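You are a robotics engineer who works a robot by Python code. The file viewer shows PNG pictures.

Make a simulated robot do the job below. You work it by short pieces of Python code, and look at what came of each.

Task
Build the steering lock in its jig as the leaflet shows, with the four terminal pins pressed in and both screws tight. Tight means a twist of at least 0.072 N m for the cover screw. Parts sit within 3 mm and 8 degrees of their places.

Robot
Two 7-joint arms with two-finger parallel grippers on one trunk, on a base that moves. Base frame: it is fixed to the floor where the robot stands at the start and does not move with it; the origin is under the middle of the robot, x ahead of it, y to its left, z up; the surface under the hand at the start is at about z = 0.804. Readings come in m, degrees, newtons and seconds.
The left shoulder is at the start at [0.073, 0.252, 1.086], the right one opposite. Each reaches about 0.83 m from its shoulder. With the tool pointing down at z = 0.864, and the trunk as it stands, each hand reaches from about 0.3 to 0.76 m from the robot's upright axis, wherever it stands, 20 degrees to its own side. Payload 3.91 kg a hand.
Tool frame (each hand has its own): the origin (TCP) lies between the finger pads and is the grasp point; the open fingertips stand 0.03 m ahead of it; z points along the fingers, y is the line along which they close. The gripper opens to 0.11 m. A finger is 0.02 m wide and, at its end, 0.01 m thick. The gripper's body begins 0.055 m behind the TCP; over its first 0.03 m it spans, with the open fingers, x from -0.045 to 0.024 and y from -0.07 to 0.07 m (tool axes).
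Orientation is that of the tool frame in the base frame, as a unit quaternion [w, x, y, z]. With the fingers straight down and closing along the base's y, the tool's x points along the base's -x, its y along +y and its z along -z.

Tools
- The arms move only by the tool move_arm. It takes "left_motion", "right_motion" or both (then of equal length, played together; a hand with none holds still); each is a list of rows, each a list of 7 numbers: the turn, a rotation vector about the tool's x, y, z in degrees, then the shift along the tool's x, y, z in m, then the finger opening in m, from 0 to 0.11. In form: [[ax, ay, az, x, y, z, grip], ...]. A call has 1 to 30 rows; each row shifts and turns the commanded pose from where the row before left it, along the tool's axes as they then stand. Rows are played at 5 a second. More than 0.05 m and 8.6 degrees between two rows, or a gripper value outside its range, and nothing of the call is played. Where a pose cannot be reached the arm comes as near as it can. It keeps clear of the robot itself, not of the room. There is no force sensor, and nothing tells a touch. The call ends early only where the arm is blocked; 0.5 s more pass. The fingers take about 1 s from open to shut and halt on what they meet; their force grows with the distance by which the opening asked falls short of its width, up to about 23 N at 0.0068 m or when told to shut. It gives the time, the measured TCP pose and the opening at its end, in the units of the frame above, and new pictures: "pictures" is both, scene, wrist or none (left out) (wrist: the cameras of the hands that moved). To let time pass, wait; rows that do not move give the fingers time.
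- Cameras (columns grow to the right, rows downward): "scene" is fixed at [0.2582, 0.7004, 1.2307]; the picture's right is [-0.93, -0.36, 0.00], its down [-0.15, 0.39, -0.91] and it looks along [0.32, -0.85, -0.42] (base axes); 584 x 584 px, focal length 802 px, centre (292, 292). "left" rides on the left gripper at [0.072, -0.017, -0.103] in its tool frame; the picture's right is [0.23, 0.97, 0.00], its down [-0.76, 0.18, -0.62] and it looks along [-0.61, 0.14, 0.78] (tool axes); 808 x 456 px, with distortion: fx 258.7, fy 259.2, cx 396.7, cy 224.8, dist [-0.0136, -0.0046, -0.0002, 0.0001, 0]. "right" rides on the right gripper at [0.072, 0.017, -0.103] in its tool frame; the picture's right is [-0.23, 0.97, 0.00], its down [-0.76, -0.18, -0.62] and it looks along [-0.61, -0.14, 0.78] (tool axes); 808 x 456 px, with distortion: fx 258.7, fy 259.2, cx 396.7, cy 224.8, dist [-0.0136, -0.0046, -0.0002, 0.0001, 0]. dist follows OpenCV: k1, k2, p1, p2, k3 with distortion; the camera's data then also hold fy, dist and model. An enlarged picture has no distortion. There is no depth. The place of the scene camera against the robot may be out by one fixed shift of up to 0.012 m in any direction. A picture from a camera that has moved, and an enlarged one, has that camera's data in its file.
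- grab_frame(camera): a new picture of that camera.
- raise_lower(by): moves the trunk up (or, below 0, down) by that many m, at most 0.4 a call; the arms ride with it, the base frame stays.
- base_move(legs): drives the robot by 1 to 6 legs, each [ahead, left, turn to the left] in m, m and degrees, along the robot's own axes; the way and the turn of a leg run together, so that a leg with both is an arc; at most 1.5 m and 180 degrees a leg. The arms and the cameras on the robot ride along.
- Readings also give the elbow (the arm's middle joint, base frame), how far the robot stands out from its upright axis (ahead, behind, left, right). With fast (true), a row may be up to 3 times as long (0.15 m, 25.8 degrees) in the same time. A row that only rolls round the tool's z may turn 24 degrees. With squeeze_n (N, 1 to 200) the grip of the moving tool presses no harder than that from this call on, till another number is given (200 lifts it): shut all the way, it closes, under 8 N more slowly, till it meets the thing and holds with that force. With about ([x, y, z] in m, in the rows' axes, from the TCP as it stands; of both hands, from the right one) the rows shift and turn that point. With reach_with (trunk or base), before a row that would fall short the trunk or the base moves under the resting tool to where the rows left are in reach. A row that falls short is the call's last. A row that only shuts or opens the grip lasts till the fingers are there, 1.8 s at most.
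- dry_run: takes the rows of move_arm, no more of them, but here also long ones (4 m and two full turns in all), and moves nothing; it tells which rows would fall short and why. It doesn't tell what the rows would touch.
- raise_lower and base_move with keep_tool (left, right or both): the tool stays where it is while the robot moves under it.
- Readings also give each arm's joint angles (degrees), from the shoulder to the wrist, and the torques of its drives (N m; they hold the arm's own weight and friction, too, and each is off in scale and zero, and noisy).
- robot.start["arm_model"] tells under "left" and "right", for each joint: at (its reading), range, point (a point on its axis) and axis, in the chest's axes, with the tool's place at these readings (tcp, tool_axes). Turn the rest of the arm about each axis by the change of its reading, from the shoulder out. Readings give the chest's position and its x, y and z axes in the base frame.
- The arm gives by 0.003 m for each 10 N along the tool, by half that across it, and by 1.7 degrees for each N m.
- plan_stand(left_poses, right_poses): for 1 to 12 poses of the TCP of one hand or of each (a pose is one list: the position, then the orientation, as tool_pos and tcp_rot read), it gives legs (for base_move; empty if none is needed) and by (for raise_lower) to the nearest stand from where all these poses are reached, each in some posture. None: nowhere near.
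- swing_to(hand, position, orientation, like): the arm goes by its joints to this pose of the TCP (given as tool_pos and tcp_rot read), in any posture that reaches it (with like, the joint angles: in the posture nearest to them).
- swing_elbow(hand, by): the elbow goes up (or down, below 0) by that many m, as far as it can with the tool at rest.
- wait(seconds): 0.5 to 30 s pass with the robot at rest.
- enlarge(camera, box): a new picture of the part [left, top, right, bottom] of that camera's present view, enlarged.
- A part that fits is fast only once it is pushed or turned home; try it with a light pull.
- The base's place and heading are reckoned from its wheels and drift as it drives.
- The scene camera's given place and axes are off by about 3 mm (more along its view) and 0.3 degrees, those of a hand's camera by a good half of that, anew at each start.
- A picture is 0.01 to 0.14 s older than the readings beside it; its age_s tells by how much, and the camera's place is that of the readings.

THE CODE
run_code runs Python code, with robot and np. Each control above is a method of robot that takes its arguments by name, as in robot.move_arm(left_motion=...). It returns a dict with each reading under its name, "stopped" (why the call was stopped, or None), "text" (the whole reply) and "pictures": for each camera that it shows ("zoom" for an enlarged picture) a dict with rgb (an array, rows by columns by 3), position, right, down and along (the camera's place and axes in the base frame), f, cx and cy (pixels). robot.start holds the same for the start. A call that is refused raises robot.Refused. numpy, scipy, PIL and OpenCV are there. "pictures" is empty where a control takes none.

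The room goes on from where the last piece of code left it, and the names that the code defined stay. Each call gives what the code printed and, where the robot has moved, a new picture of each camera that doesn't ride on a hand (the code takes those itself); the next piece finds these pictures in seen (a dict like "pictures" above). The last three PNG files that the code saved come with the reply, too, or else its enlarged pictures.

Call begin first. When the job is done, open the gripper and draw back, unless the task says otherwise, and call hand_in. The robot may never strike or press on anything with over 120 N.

Request:
begin()

```text
The code runs in /workdir/runs/start0.
t: 0.0
left_tool_pos: [0.4986, 0.0364, 1.1485]
left_tcp_rot: [0.0, 0.0, 1.0, 0.0]
left_grip_width: 0.11
left_joint angles: [141.6, 11.9, -74.6, 76.9, 106.9, -112.9, 71.3]
left_joint torques: [15.39, 0.72, 9.35, -1.05, 0.19, -0.17, -0.12]
left_elbow: [0.3816, 0.2923, 1.2125]
right_tool_pos: [0.3237, -0.2866, 1.1356]
right_tcp_rot: [0.0, 0.0, 1.0, -0.001]
right_grip_width: 0.1099
right_joint angles: [30.6, 129.6, 33.1, 125.3, 139.7, -88.5, 46.9]
right_joint torques: [8.24, 8.04, 4.55, -4.76, -0.02, 0.0, -0.02]
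right_elbow: [0.0992, -0.4958, 1.3115]
trunk travel left (down, up): [-0.35, 0.164]
robot x, y, heading: [0.0012, 0.0042, -0.0]
stands out: [0.544, 0.306, 0.366, 0.577]
chest position: [0.0559, 0.0003, 1.097]
chest axes: [[0.8595, 0.0, -0.5112], [0.0, 1.0, 0.0], [0.5112, 0.0, 0.8595]]
at 0 s; pictures: scene
```

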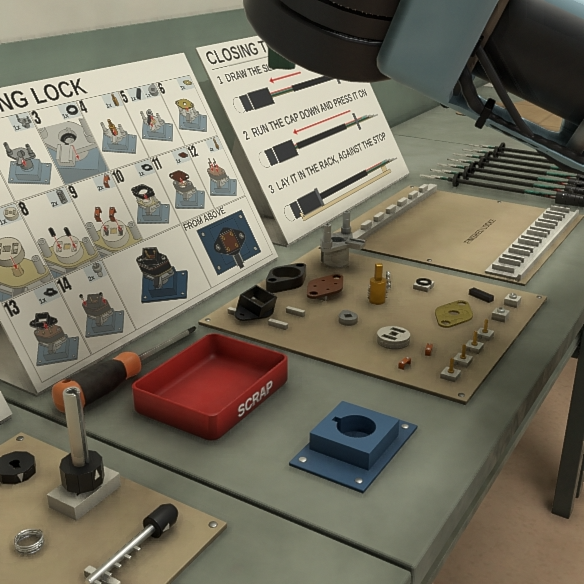

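```python
from PIL import Image
import json
print(robot.start.keys())
print(robot.start['arm_model'])
def save(p,name,scale=1):
    im=Image.fromarray(p['rgb'] if isinstance(p,dict) else p)
    if scale!=1: im=im.resize((int(im.width*scale),int(im.height*scale)),Image.LANCZOS)
    im.save(name+'.png')
r=robot.grab_frame(camera='left'); print(r['text']); save(r['pictures']['left'],'l',1.5)
r=robot.grab_frame(camera='right'); save(r['pictures']['right'],'r',1.5)
r=robot.enlarge(camera='scene',box=[0,50,290,400]); save(r['pictures']['zoom'],'z'); print(r['text'], r['pictures']['zoom']['rgb'].shape)
```

```text
dict_keys(['stopped', 'text', 't', 'left_tool_pos', 'left_tcp_rot', 'left_grip_width', 'left_joint angles', 'left_joint torques', 'left_elbow', 'right_tool_pos', 'right_tcp_rot', 'right_grip_width', 'right_joint angles', 'right_joint torques', 'right_elbow', 'trunk travel left (down, up)', 'robot x, y, heading', 'stands out', 'chest position', 'chest axes', 'pictures', 'arm_model'])
{'left': {'at': [141.61, 11.86, -74.59, 76.86, 106.86, -112.94, 71.25], 'range': [[-66.0, 170.0], [-23.0, 147.0], [-147.0, 147.0], [2.0, 144.0], [-164.0, 164.0], [-115.0, 115.0], [-172.0, 172.0]], 'point': [[0.02, 0.182, 0.0], [0.02, 0.252, 0.0], [0.0807, 0.2725, 0.0766], [0.2197, 0.2921, 0.2649], [0.2435, 0.2188, 0.3329], [0.255, 0.0366, 0.4345], [0.2831, 0.0366, 0.3872]], 'axis': [[0.0, -1.0, 0.0], [-0.7838, 0.0, 0.621], [-0.6078, -0.2055, -0.7671], [0.7895, -0.26, -0.5559], [-0.0552, 0.872, -0.4863], [-0.8139, -0.3214, -0.484], [-0.5111, 0.0, 0.8595]], 'slides': [False, False, False, False, False, False, False], 'tcp': [0.3521, 0.0366, 0.2712], 'tool_axes': [[-0.8595, -0.0001, -0.5111], [0.0, 1.0, -0.0001], [0.5111, 0.0, -0.8595]]}, 'right': {'at': [30.62, 129.63, 33.15, 125.29, 139.73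, -88.5, 46.87], 'range': [[-66.0, 170.0], [-23.0, 147.0], [-147.0, 147.0], [2.0, 144.0], [-164.0, 164.0], [-115.0, 115.0], [-172.0, 172.0]], 'point': [[0.02, -0.182, 0.0], [0.02, -0.252, 0.0], [-0.0124, -0.3289, 0.0548], [-0.0729, -0.4979, 0.2063], [-0.0131, -0.439, 0.2656], [0.1124, -0.2865, 0.3338], [0.1405, -0.2865, 0.2866]], 'axis': [[0.0, -1.0, 0.0], [-0.8606, 0.0, -0.5094], [-0.3249, -0.7702, 0.5489], [-0.799, 0.534, 0.2764], [0.6007, 0.7296, 0.3268], [0.6272, -0.6836, 0.3733], [0.5114, -0.0001, -0.8594]], 'slides': [False, False, False, False, False, False, False], 'tcp': [0.2096, -0.2866, 0.1706], 'tool_axes': [[-0.8594, -0.0002, -0.5114], [-0.0001, 1.0, -0.0002], [0.5114, -0.0001, -0.8594]]}}
taken
1.67 times; it has an f, cx and cy of its own (584, 584, 3)
at 0 s; pictures: l.png, r.png, z.png
```

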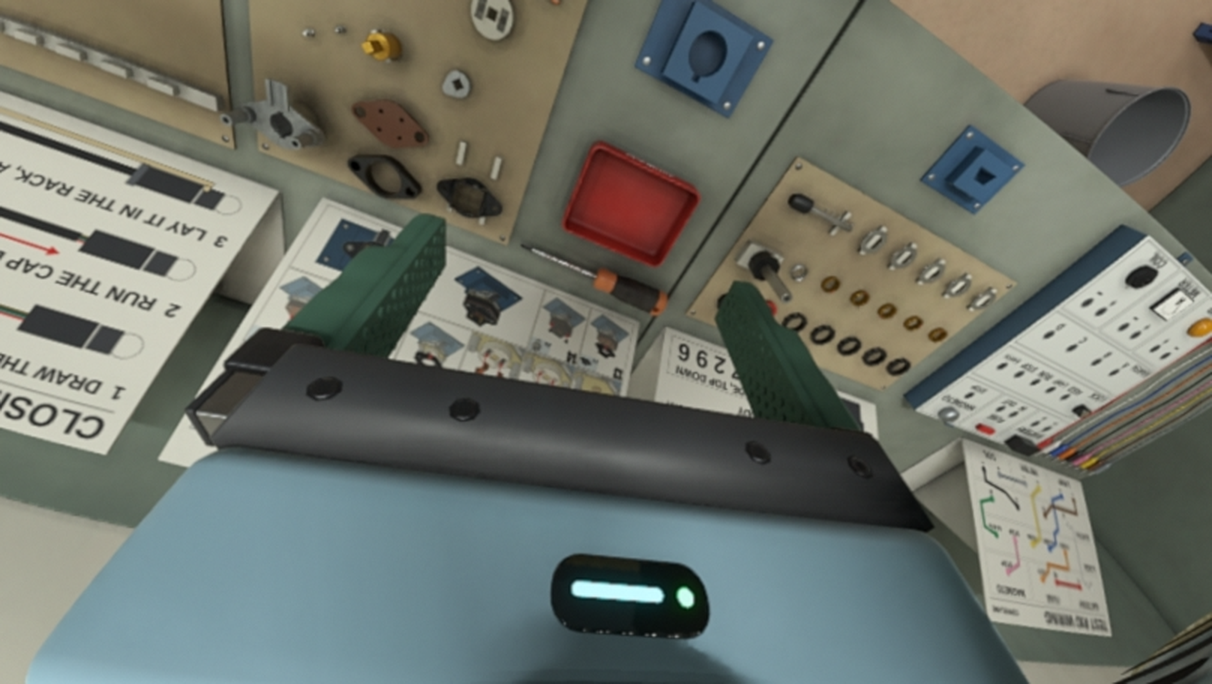

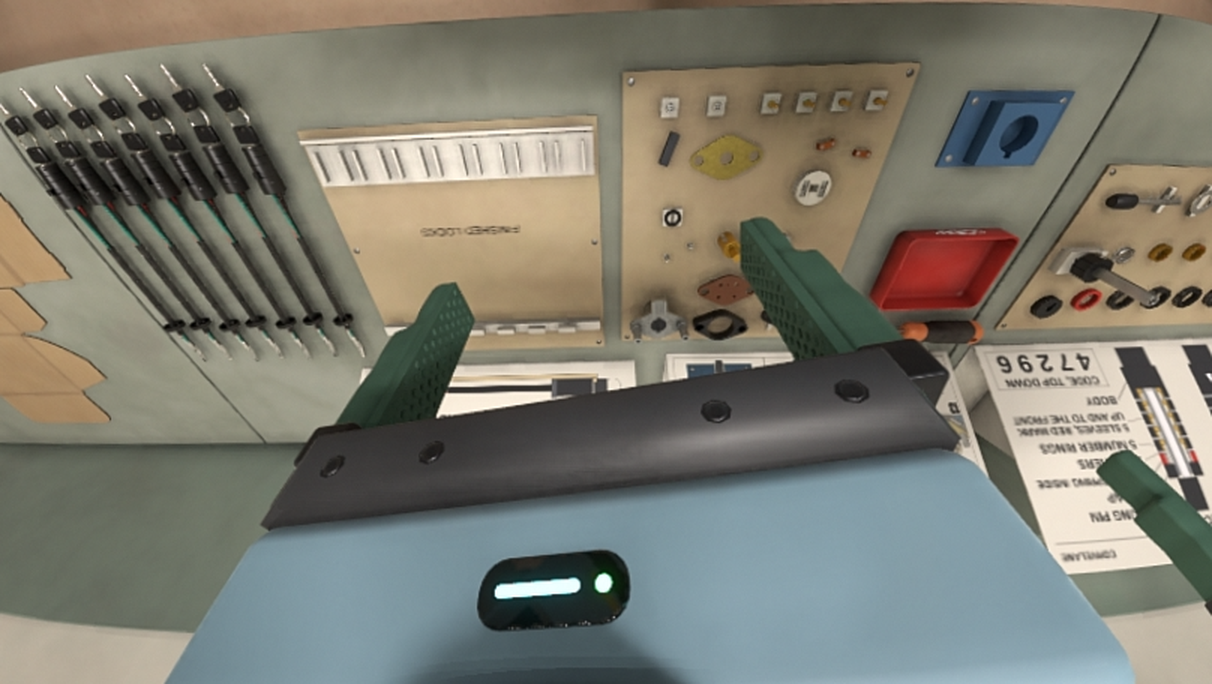

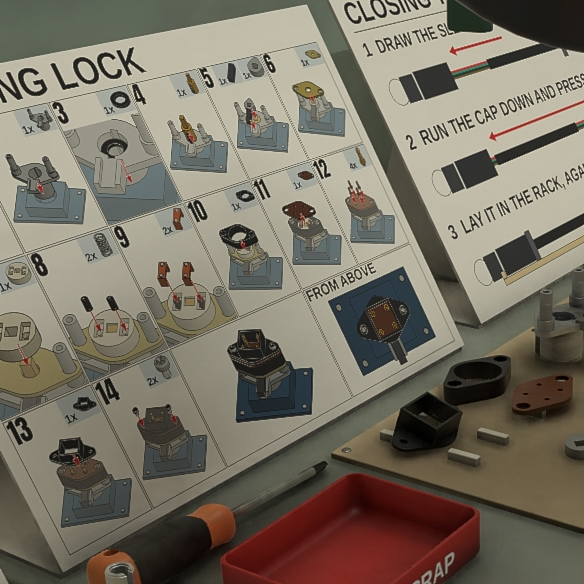

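```python
def zoom(cam,box):
    r=robot.enlarge(camera=cam,box=[int(b) for b in box]); return r['pictures']['zoom']
def tile(ps,name,cols=2):
    ims=[p['rgb'] if isinstance(p,dict) else p for p in ps]
    h=max(i.shape[0] for i in ims); w=max(i.shape[1] for i in ims)
    rows=(len(ims)+cols-1)//cols
    out=np.zeros((rows*h,cols*w,3),np.uint8)
    for k,i in enumerate(ims):
        out[(k//cols)*h:(k//cols)*h+i.shape[0],(k%cols)*w:(k%cols)*w+i.shape[1]]=i
    Image.fromarray(out).save(name+'.png')
tile([zoom('scene',b) for b in ([0,100,100,200],[60,85,160,185],[120,70,220,170],[0,195,100,295])],'a')
tile([zoom('scene',b) for b in ([50,180,150,280],[110,155,210,255],[155,135,255,235],[0,280,100,380])],'b')
tile([zoom('scene',b) for b in ([55,255,155,355],[110,220,210,320],[175,190,275,290])],'c')
```

```text
at 0 s; pictures: a.png, b.png, c.png
```

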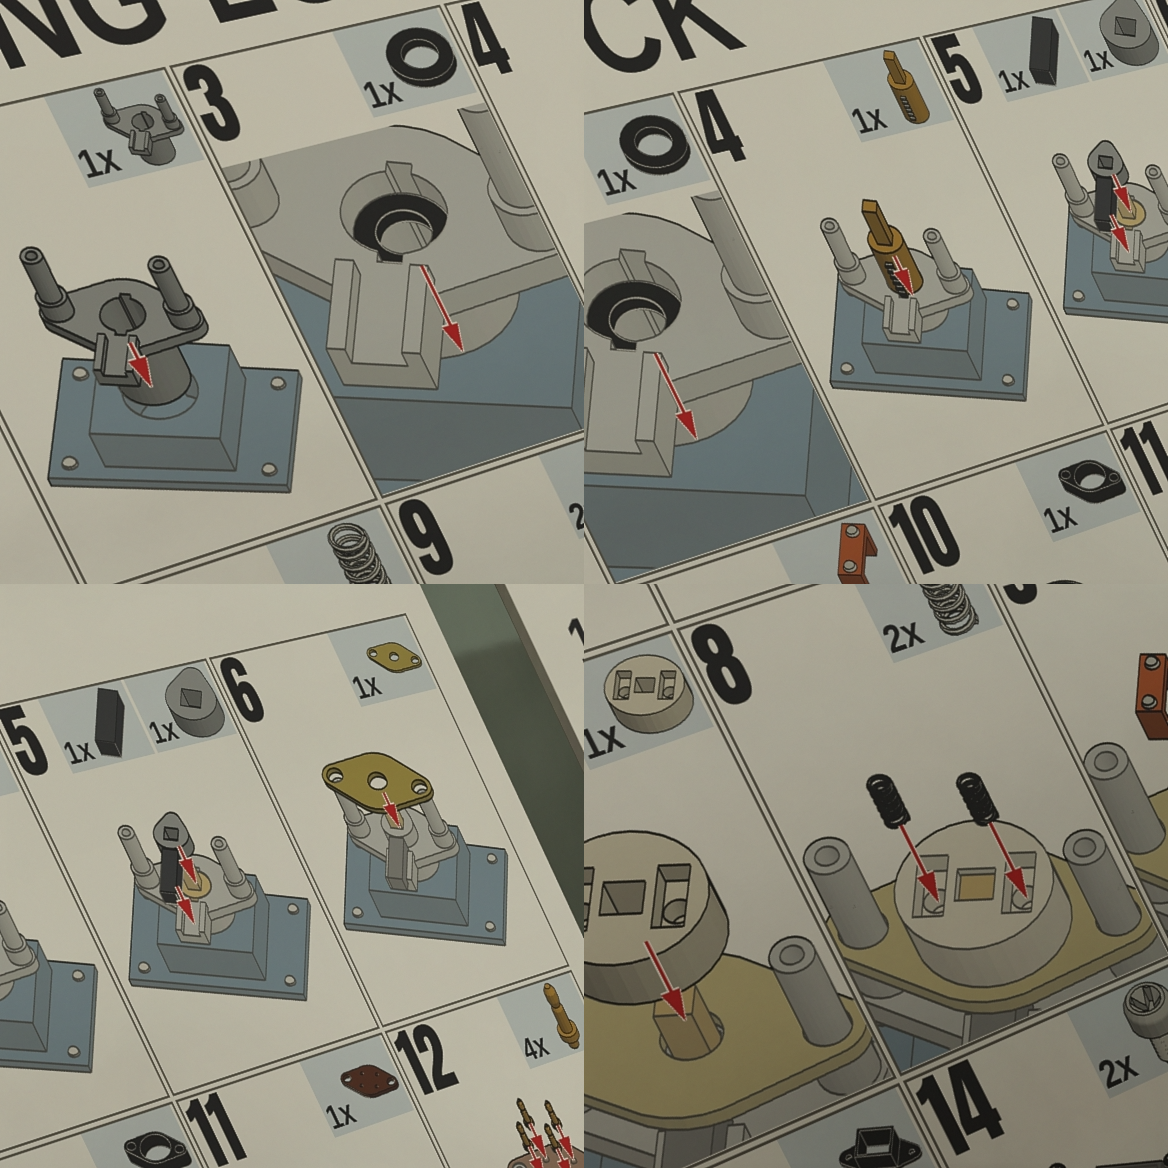

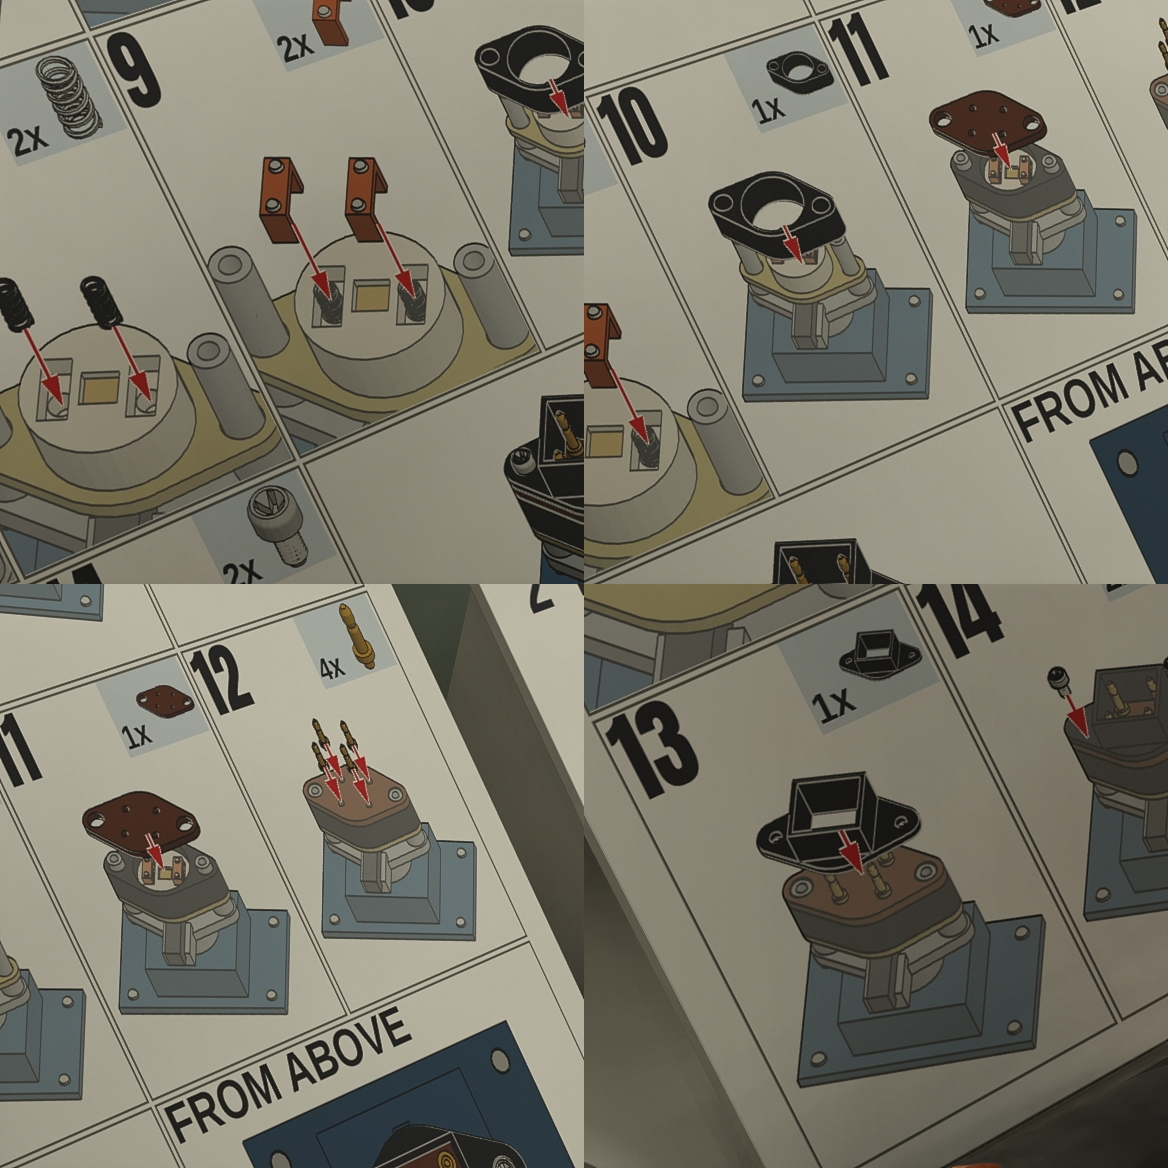

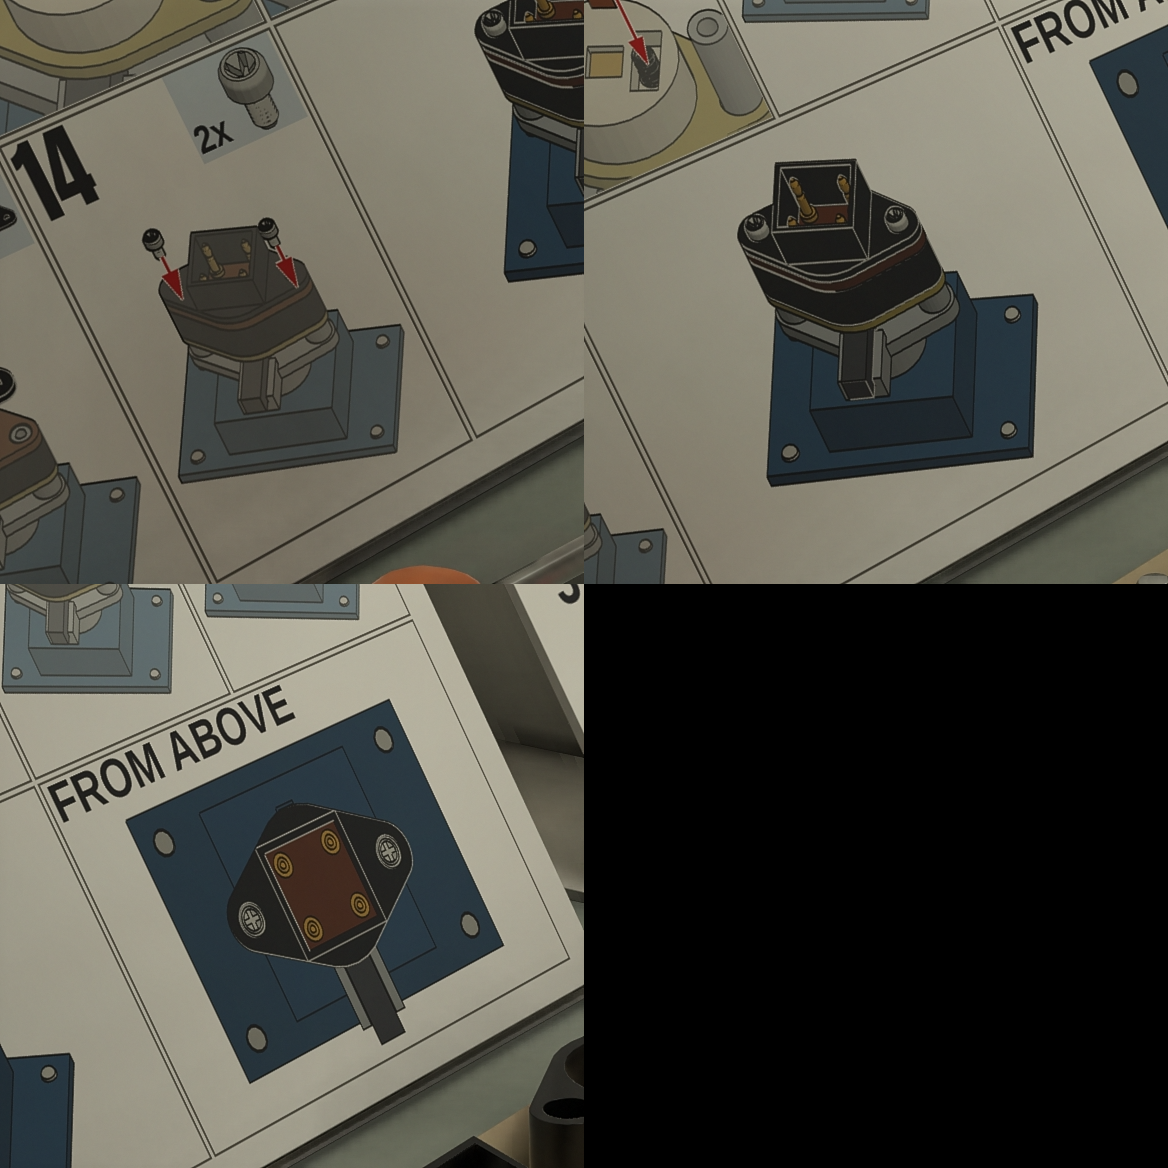

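```python
tile([zoom('scene',b) for b in ([220,240,320,340],[290,205,390,305],[350,240,450,340],[440,270,540,370])],'a')
tile([zoom('scene',b) for b in ([360,300,460,400],[285,380,425,520],[40,300,200,460],[420,300,520,400])],'b')
r=robot.grab_frame(camera='scene'); p=r['pictures']['scene']; print({k:v for k,v in p.items() if k!='rgb'})
r=robot.grab_frame(camera='left'); p=r['pictures']['left']; print({k:v for k,v in p.items() if k!='rgb'})
p=zoom('left',[100,0,400,200]); print({k:v for k,v in p.items() if k!='rgb'},p['rgb'].shape)
save(p,'c',1.5)
```

```text
{'position': array([0.2582, 0.7004, 1.2307]), 'right': array([-0.9345, -0.356 ,  0.    ]), 'down': array([-0.1491,  0.3915, -0.908 ]), 'along': array([ 0.3233, -0.8485, -0.4189]), 'f': 802.3, 'cx': 292.0, 'cy': 292.0, 'age_s': 0.041}
{'position': array([0.4255, 0.0195, 1.2527]), 'right': array([-2.266e-01,  9.740e-01, -4.000e-04]), 'down': array([0.7616, 0.1775, 0.6233]), 'along': array([ 0.6072,  0.1409, -0.782 ]), 'f': 258.7, 'cx': 396.7, 'cy': 224.8, 'fy': 259.2, 'dist': array([-0.0136, -0.0046, -0.0002,  0.0001,  0.    ]), 'model': 'radial', 'age_s': 0.046}
{'position': array([0.4255, 0.0195, 1.2527]), 'right': array([-2.266e-01,  9.740e-01, -4.000e-04]), 'down': array([0.7616, 0.1775, 0.6233]), 'along': array([ 0.6072,  0.1409, -0.782 ]), 'f': 553.3, 'cx': 736.6, 'cy': 508.1, 'age_s': 0.046} (455, 808, 3)
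at 0 s; pictures: a.png, b.png, c.png
```

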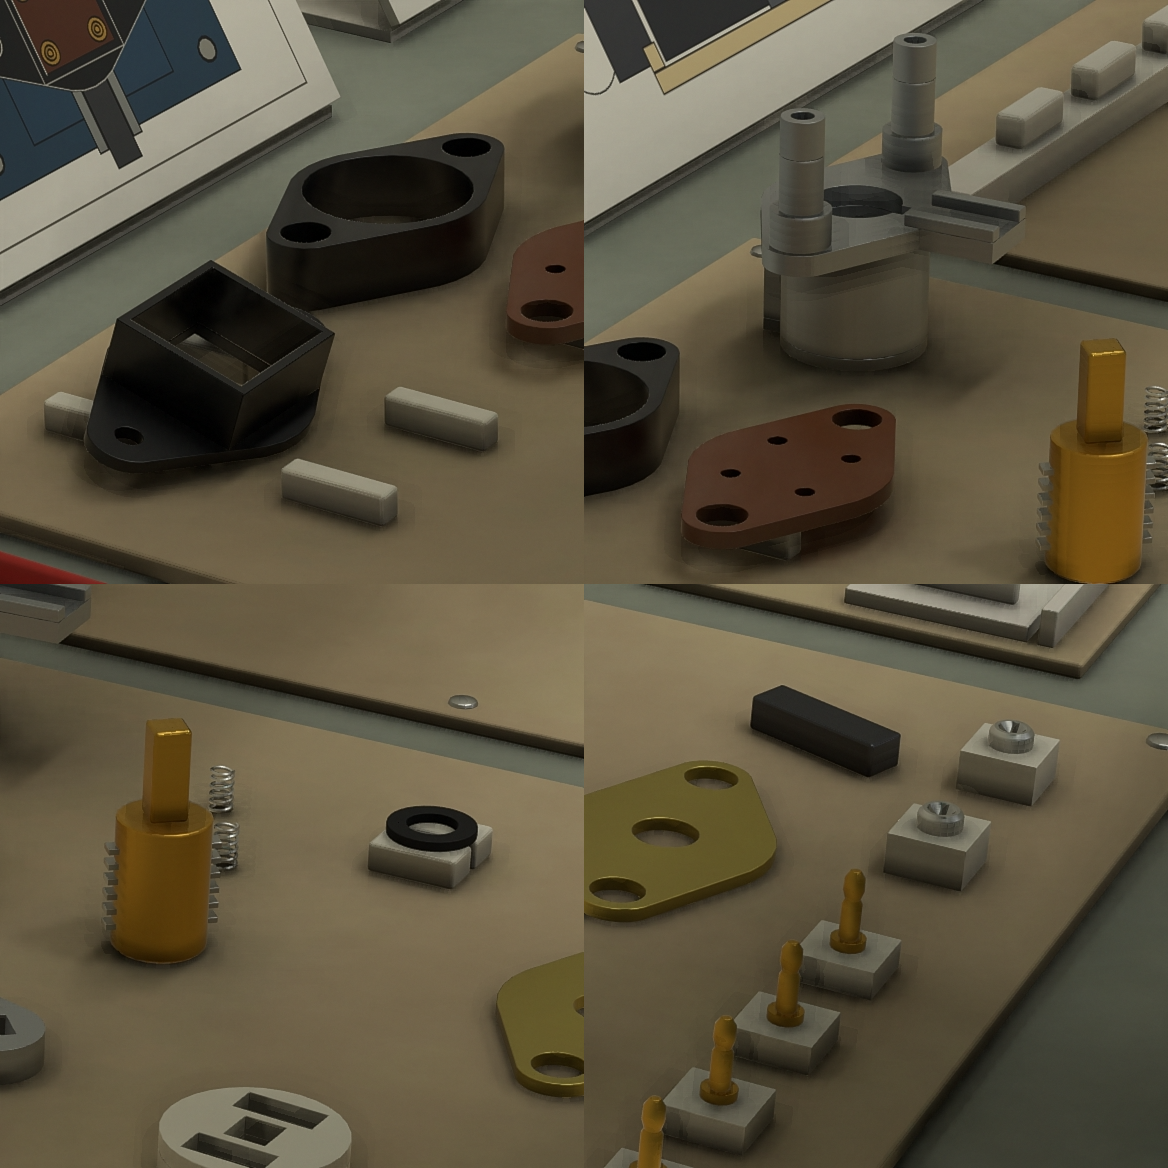

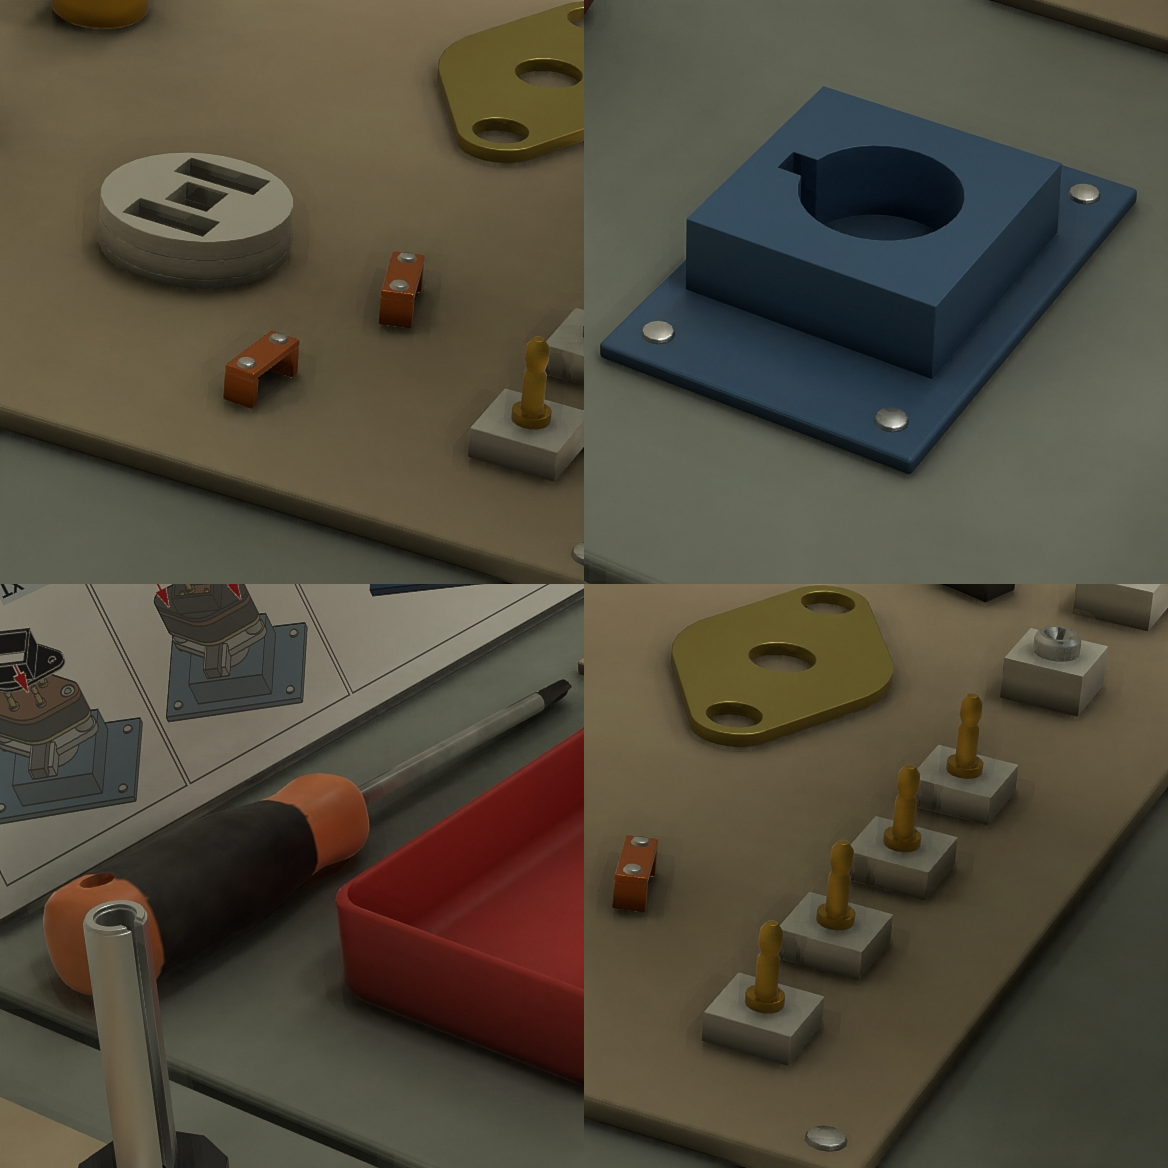

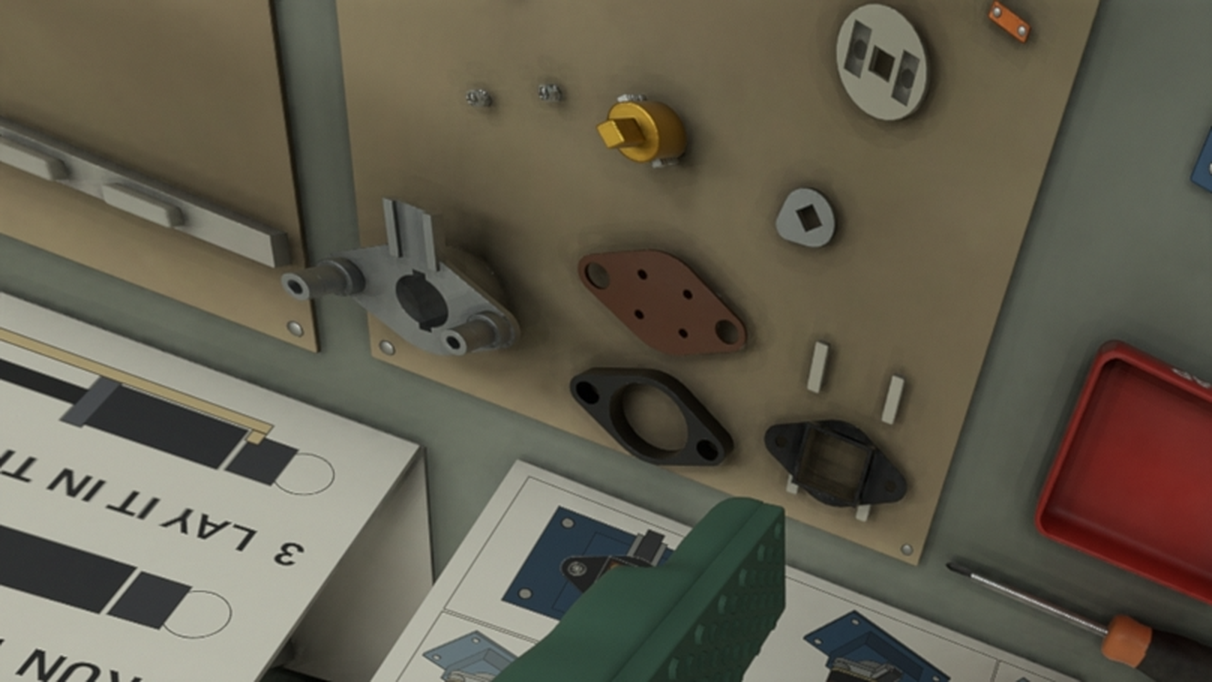

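```python
import time, cv2
from scipy.spatial.transform import Rotation as Rot
np.set_printoptions(precision=4,suppress=True,linewidth=160)
def ray(p,u,v):
    if 'dist' in p:
        K=np.array([[p['f'],0,p['cx']],[0,p['fy'],p['cy']],[0,0,1]])
        x,y=cv2.undistortPoints(np.array([[[u,v]]],float),K,np.array(p['dist']))[0,0]
    else:
        x=(u-p['cx'])/p['f']; y=(v-p['cy'])/p['f']
    d=x*np.array(p['right'])+y*np.array(p['down'])+np.array(p['along'])
    return np.array(p['position']),d/np.linalg.norm(d)
def onz(p,u,v,z):
    o,d=ray(p,u,v); return o+d*(z-o[2])/d[2]
def proj(p,X):
    X=np.atleast_2d(X)-p['position']; x=X@p['right']; y=X@p['down']; z=X@p['along']
    x=x/z;y=y/z
    if 'dist' in p:
        k1,k2,p1,p2,k3=p['dist']; r2=x*x+y*y; s=1+k1*r2+k2*r2*r2+k3*r2**3
        x,y=x*s+2*p1*x*y+p2*(r2+2*x*x), y*s+p1*(r2+2*y*y)+2*p2*x*y
    return np.stack([p['cx']+p['f']*x,p['cy']+p.get('fy',p['f'])*y],-1).squeeze()
def tri(rays):
    A=np.zeros((3,3));b=np.zeros(3)
    for o,d in rays:
        M=np.eye(3)-np.outer(d,d);A+=M;b+=M@o
    X=np.linalg.solve(A,b)
    return X,[float(np.linalg.norm(np.cross(X-o,d))) for o,d in rays]
S=robot.grab_frame(camera='scene')['pictures']['scene']
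for n,(u,v,z) in dict(jig=(356,426,.83),jigc=(363,491,.807),housing=(337,262,.808),cyl=(377,302,.808),rotor=(394,336,.815),pin1=(451,374,.813),screw=(512,298,.815),boardA=(199,322,.808),boardB=(466,403,.808),boardC=(548,296,.808),leafBR=(277,257,.81),leafBL=(38,392,.81),sdrvtip=(196,328,.81),sdrvend=(62,396,.82),tray=(215,438,.804)).items():
    print(n,onz(S,u,v,z))
```

```text
jig [0.4154 0.1305 0.83  ]
jigc [0.3921 0.1854 0.807 ]
housing [ 0.5618 -0.2693  0.808 ]
cyl [ 0.4767 -0.1655  0.808 ]
rotor [ 0.4323 -0.0733  0.815 ]
pin1 [ 0.3585 -0.0172  0.813 ]
screw [ 0.3226 -0.2207  0.815 ]
boardA [ 0.6559 -0.0394  0.808 ]
boardB [0.3358 0.0238 0.808 ]
boardC [ 0.2825 -0.2581  0.808 ]
leafBR [ 0.6434 -0.2523  0.81  ]
leafBL [0.7331 0.1572 0.81  ]
sdrvtip [ 0.6503 -0.0211  0.81  ]
sdrvend [0.6959 0.1679 0.82  ]
tray [0.5401 0.1576 0.804 ]
at 0 s; pictures: none, as the robot has not moved
```

```python
def q2R(q): return Rot.from_quat([q[1],q[2],q[3],q[0]]).as_matrix()
def R2q(R):
    q=Rot.from_matrix(R).as_quat(); return [q[3],q[0],q[1],q[2]]
R0=np.array([[-1,0,0],[0,1,0],[0,0,-1.]])
def Rz(a): return Rot.from_euler('z',a,degrees=True).as_matrix()
def Ry(a): return Rot.from_euler('y',a,degrees=True).as_matrix()
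def Rx(a): return Rot.from_euler('x',a,degrees=True).as_matrix()
def ori(yaw=0,tilt=0,roll=0):
    # yaw about base z; tilt>0: fingers point ahead
    return Rz(yaw)@Ry(-tilt)@R0@Rz(roll)
last=robot.start
CMD={h:[np.array(last[h+'_tool_pos'],float),q2R(last[h+'_tcp_rot']),0.11] for h in('left','right')}
def meas(h,r=None):
    r=r or last
    return np.array(r[h+'_tool_pos'],float),q2R(r[h+'_tcp_rot'])
def mkrows(p0,Ra,g0,p1,Rb,g1,step=0.03,astep=7,n=None):
    rv=Rot.from_matrix(Ra.T@Rb).as_rotvec()
    if n is None: n=max(1,int(np.ceil(np.linalg.norm(p1-p0)/step-1e-9)),int(np.ceil(np.degrees(np.linalg.norm(rv))/astep-1e-9)))
    rows=[];R=Ra
    for i in range(n):
        rows.append([float(x) for x in (*np.degrees(rv/n),*(R.T@(p1-p0)/n),g1)])
        R=R@Rot.from_rotvec(rv/n).as_matrix()
    return rows
def resync(h):
    p,R=meas(h); CMD[h][0]=p; CMD[h][1]=R
def play(h,rows,**kw):
    global last
    for i in range(0,len(rows),30):
        last=robot.move_arm(**{h+'_motion':rows[i:i+30]},**kw)
        if last['stopped']:
            print('STOPPED',last['stopped']); resync(h); return False
    return True
def go(h,p=None,R=None,g=None,step=0.03,astep=7,n=None,v=True,**kw):
    p0,Ra,g0=CMD[h]
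    p=p0 if p is None else np.array(p,float); R=Ra if R is None else R; g=g0 if g is None else g
    rows=mkrows(p0,Ra,g0,p,R,g,step,astep,n)
    CMD[h]=[p.copy(),R.copy(),g]
    ok=play(h,rows,**kw)
    if v: st(h)
    return ok
def st(h):
    pm,Rm=meas(h); p,R,g=CMD[h]
    print(h,'pos',pm,'err mm',((pm-p)*1000).round(1),'rot err',np.degrees(Rot.from_matrix(Rm@R.T).as_rotvec()).round(2),'grip',last[h+'_grip_width'],'J',last[h+'_joint angles'])
def dry(h,*poses):
    p0,Ra,g=CMD[h]; rows=[]
    for p,R in poses:
        p=np.array(p,float); rows+=mkrows(p0,Ra,g,p,R,g,0.08,20); p0,Ra=p,R
    r=robot.dry_run(**{h+'_motion':rows}); print(len(rows),r['text']); return r
dry('left',([0.55,0.12,1.08],ori(-10,40)))
```

```text
3 every row is in reach
at 0 s; pictures: scene
```

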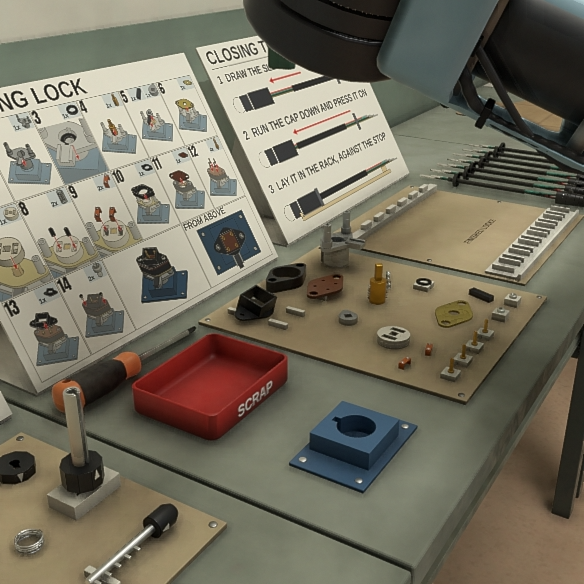

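```python
go('left',[0.58,0.10,1.08],ori(-10,45))
def grab(c): return robot.grab_frame(camera=c)['pictures'][c]
def flip(p): return p['rgb'][::-1,::-1]
L=grab('left'); save(flip(L),'a',1.5)
```

```text
left pos [0.5799 0.0997 1.0811] err mm [-0.1 -0.3  1.1] rot err [-0.   -0.2   0.07] grip 0.11 J [138.3, 34.2, -87.9, 110.1, 65.9, -78.5, 69.2]
at 2 s; pictures: scene, a.png
```

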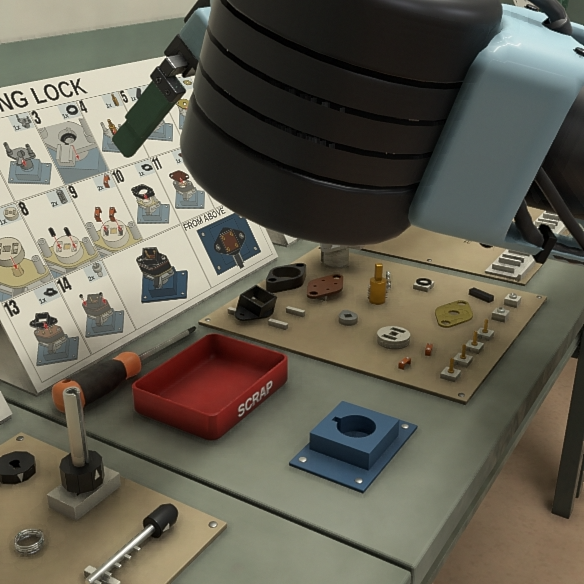

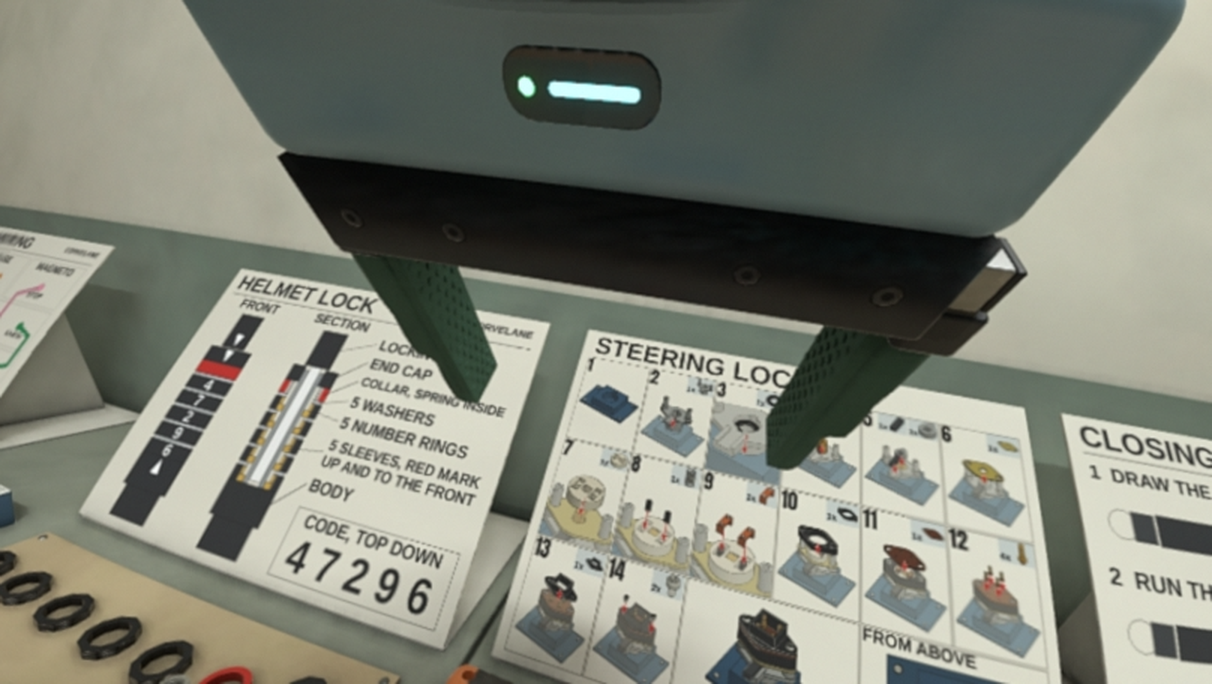

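```python
def fbox(cx,cy,w,s=1.5):
    # centre in flipped, scaled picture -> box
    u=808-cx/s; v=456-cy/s; h=w*456/808
    return [u-w/2,v-h/2,u+w/2,v+h/2]
ps=[zoom('left',fbox(*c,135)) for c in ((650,410),(600,500),(880,455),(770,645))]
tile([flip(p) for p in ps],'a')
```

```text
Traceback (most recent call last):
  File "code7", line 6, in <module>
    ps=[zoom('left',fbox(*c,135)) for c in ((650,410),(600,500),(880,455),(770,645))]
        ~~~~^^^^^^^^^^^^^^^^^^^^^
  File "code2", line 3, in zoom
    r=robot.enlarge(camera=cam,box=[int(b) for b in box]); return r['pictures']['zoom']
Refused: -12 is not a number from 0 to 456
at 2 s; pictures: 033_zoom.png, 034_zoom.png, 035_zoom.png
```

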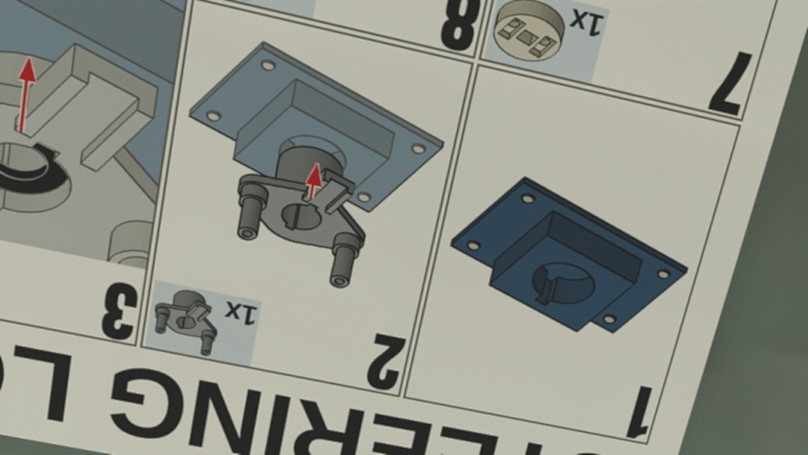

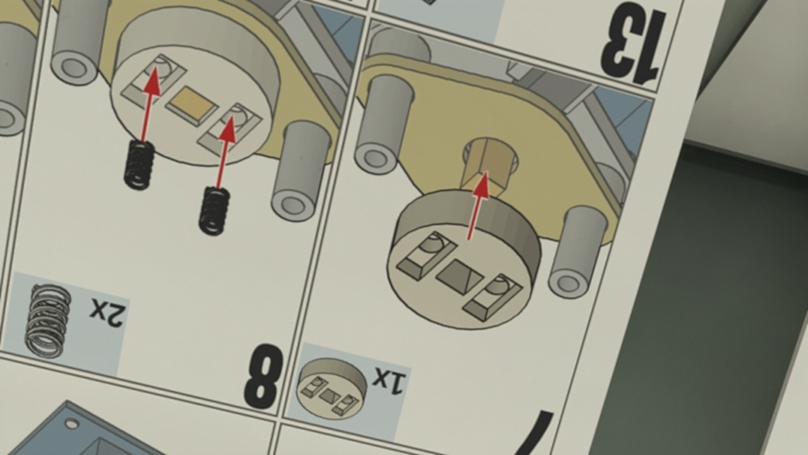

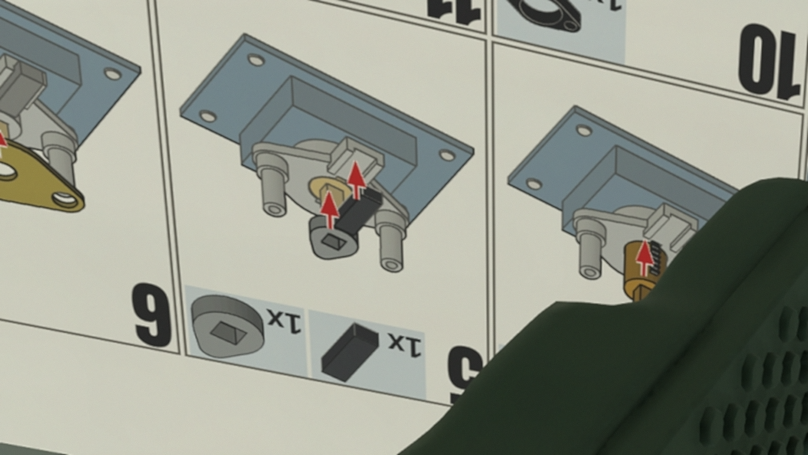

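```python
def unflip(p,x,y,s=1.5):
    h,w=p['rgb'].shape[:2]; return w-x/s, h-y/s
print(tri([ray(S,185,54),ray(L,*unflip(L,1024,407))]))
print(tri([ray(S,38,392),ray(L,*unflip(L,492,655))]))
print(L['position'])
```

```text
(array([ 0.7836, -0.2774,  1.0692]), [0.002148211954868812, 0.002148211954868933])
(array([0.7327, 0.1559, 0.8078]), [0.0018626615824562619, 0.001862661582456054])
[0.4548 0.1051 1.1022]
at 2 s; pictures: none, as the robot has not moved
```

```python
def zat(cam,X,w=None,ref=None):
    # enlarged picture centred on world point X
    p=ref or grab(cam)
    H,W=p['rgb'].shape[:2]
    w=w or W/6; h=w*H/W
    u,v=proj(p,np.array(X,float))
    l=min(max(u-w/2,0),W-w); t=min(max(v-h/2,0),H-h)
    return zoom(cam,[round(l),round(t),min(W,round(l+w)),min(H,round(t+h))])
dry('left',([0.69,-0.10,1.07],ori(-12,50)))
go('left',[0.69,-0.10,1.07],ori(-12,50))
L=grab('left'); save(flip(L),'a',1.5)
```

```text
3 every row is in reach
left pos [ 0.6872 -0.0984  1.0702] err mm [-2.8  1.6  0.2] rot err [-0.03  0.32  0.45] grip 0.11 J [133.5, -4.0, -89.7, 61.5, 59.3, -67.8, 61.1]
at 4 s; pictures: scene, a.png
```

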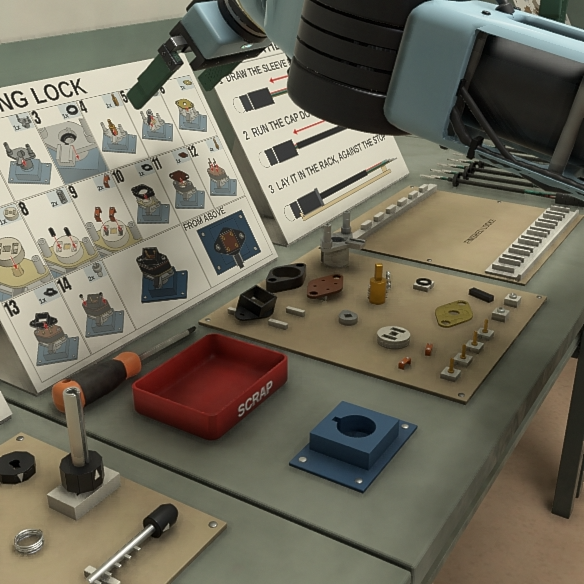

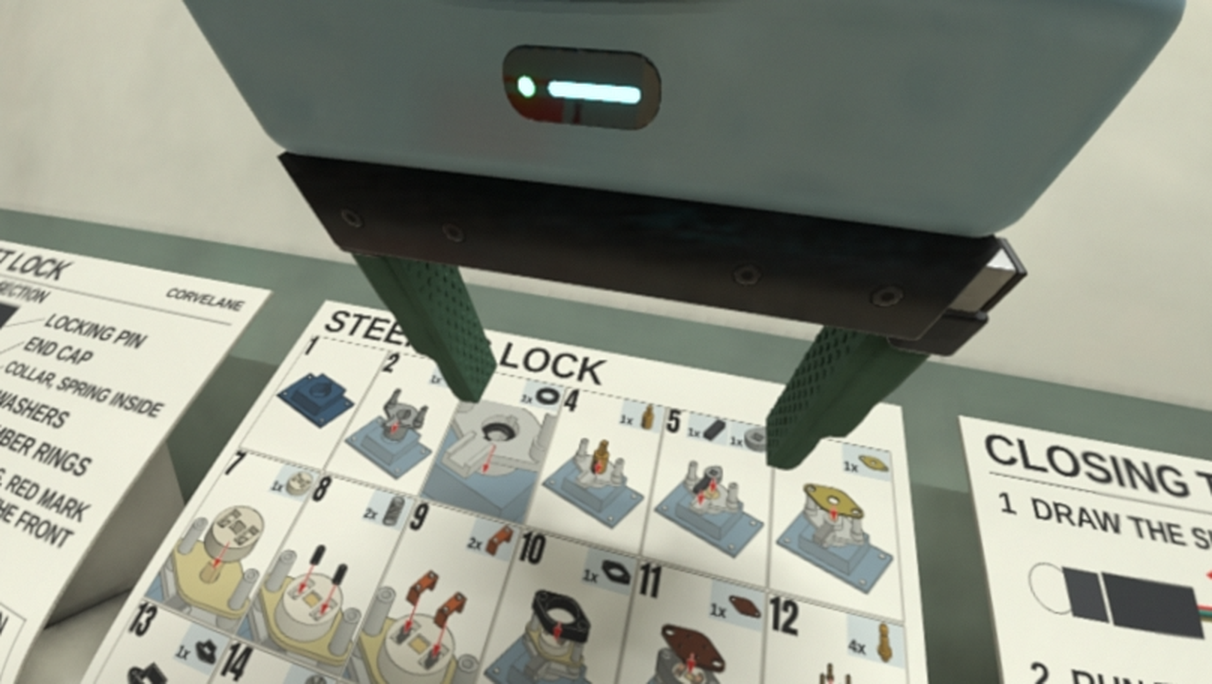

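```python
def clipbox(b,W=808,H=456):
    l,t,r,bb=b; w=r-l;h=bb-t
    l=min(max(l,0),W-w); t=min(max(t,0),H-h); return [l,t,l+w,t+h]
ps=[zoom('left',clipbox(fbox(*c,135))) for c in ((500,450),(610,470),(715,480),(840,510))]
tile([flip(p) for p in ps],'a')
ps=[zoom('left',clipbox(fbox(*c,135))) for c in ((430,600),(580,620),(700,630),(870,640))]
tile([flip(p) for p in ps],'b')
```

```text
at 4 s; pictures: a.png, b.png
```

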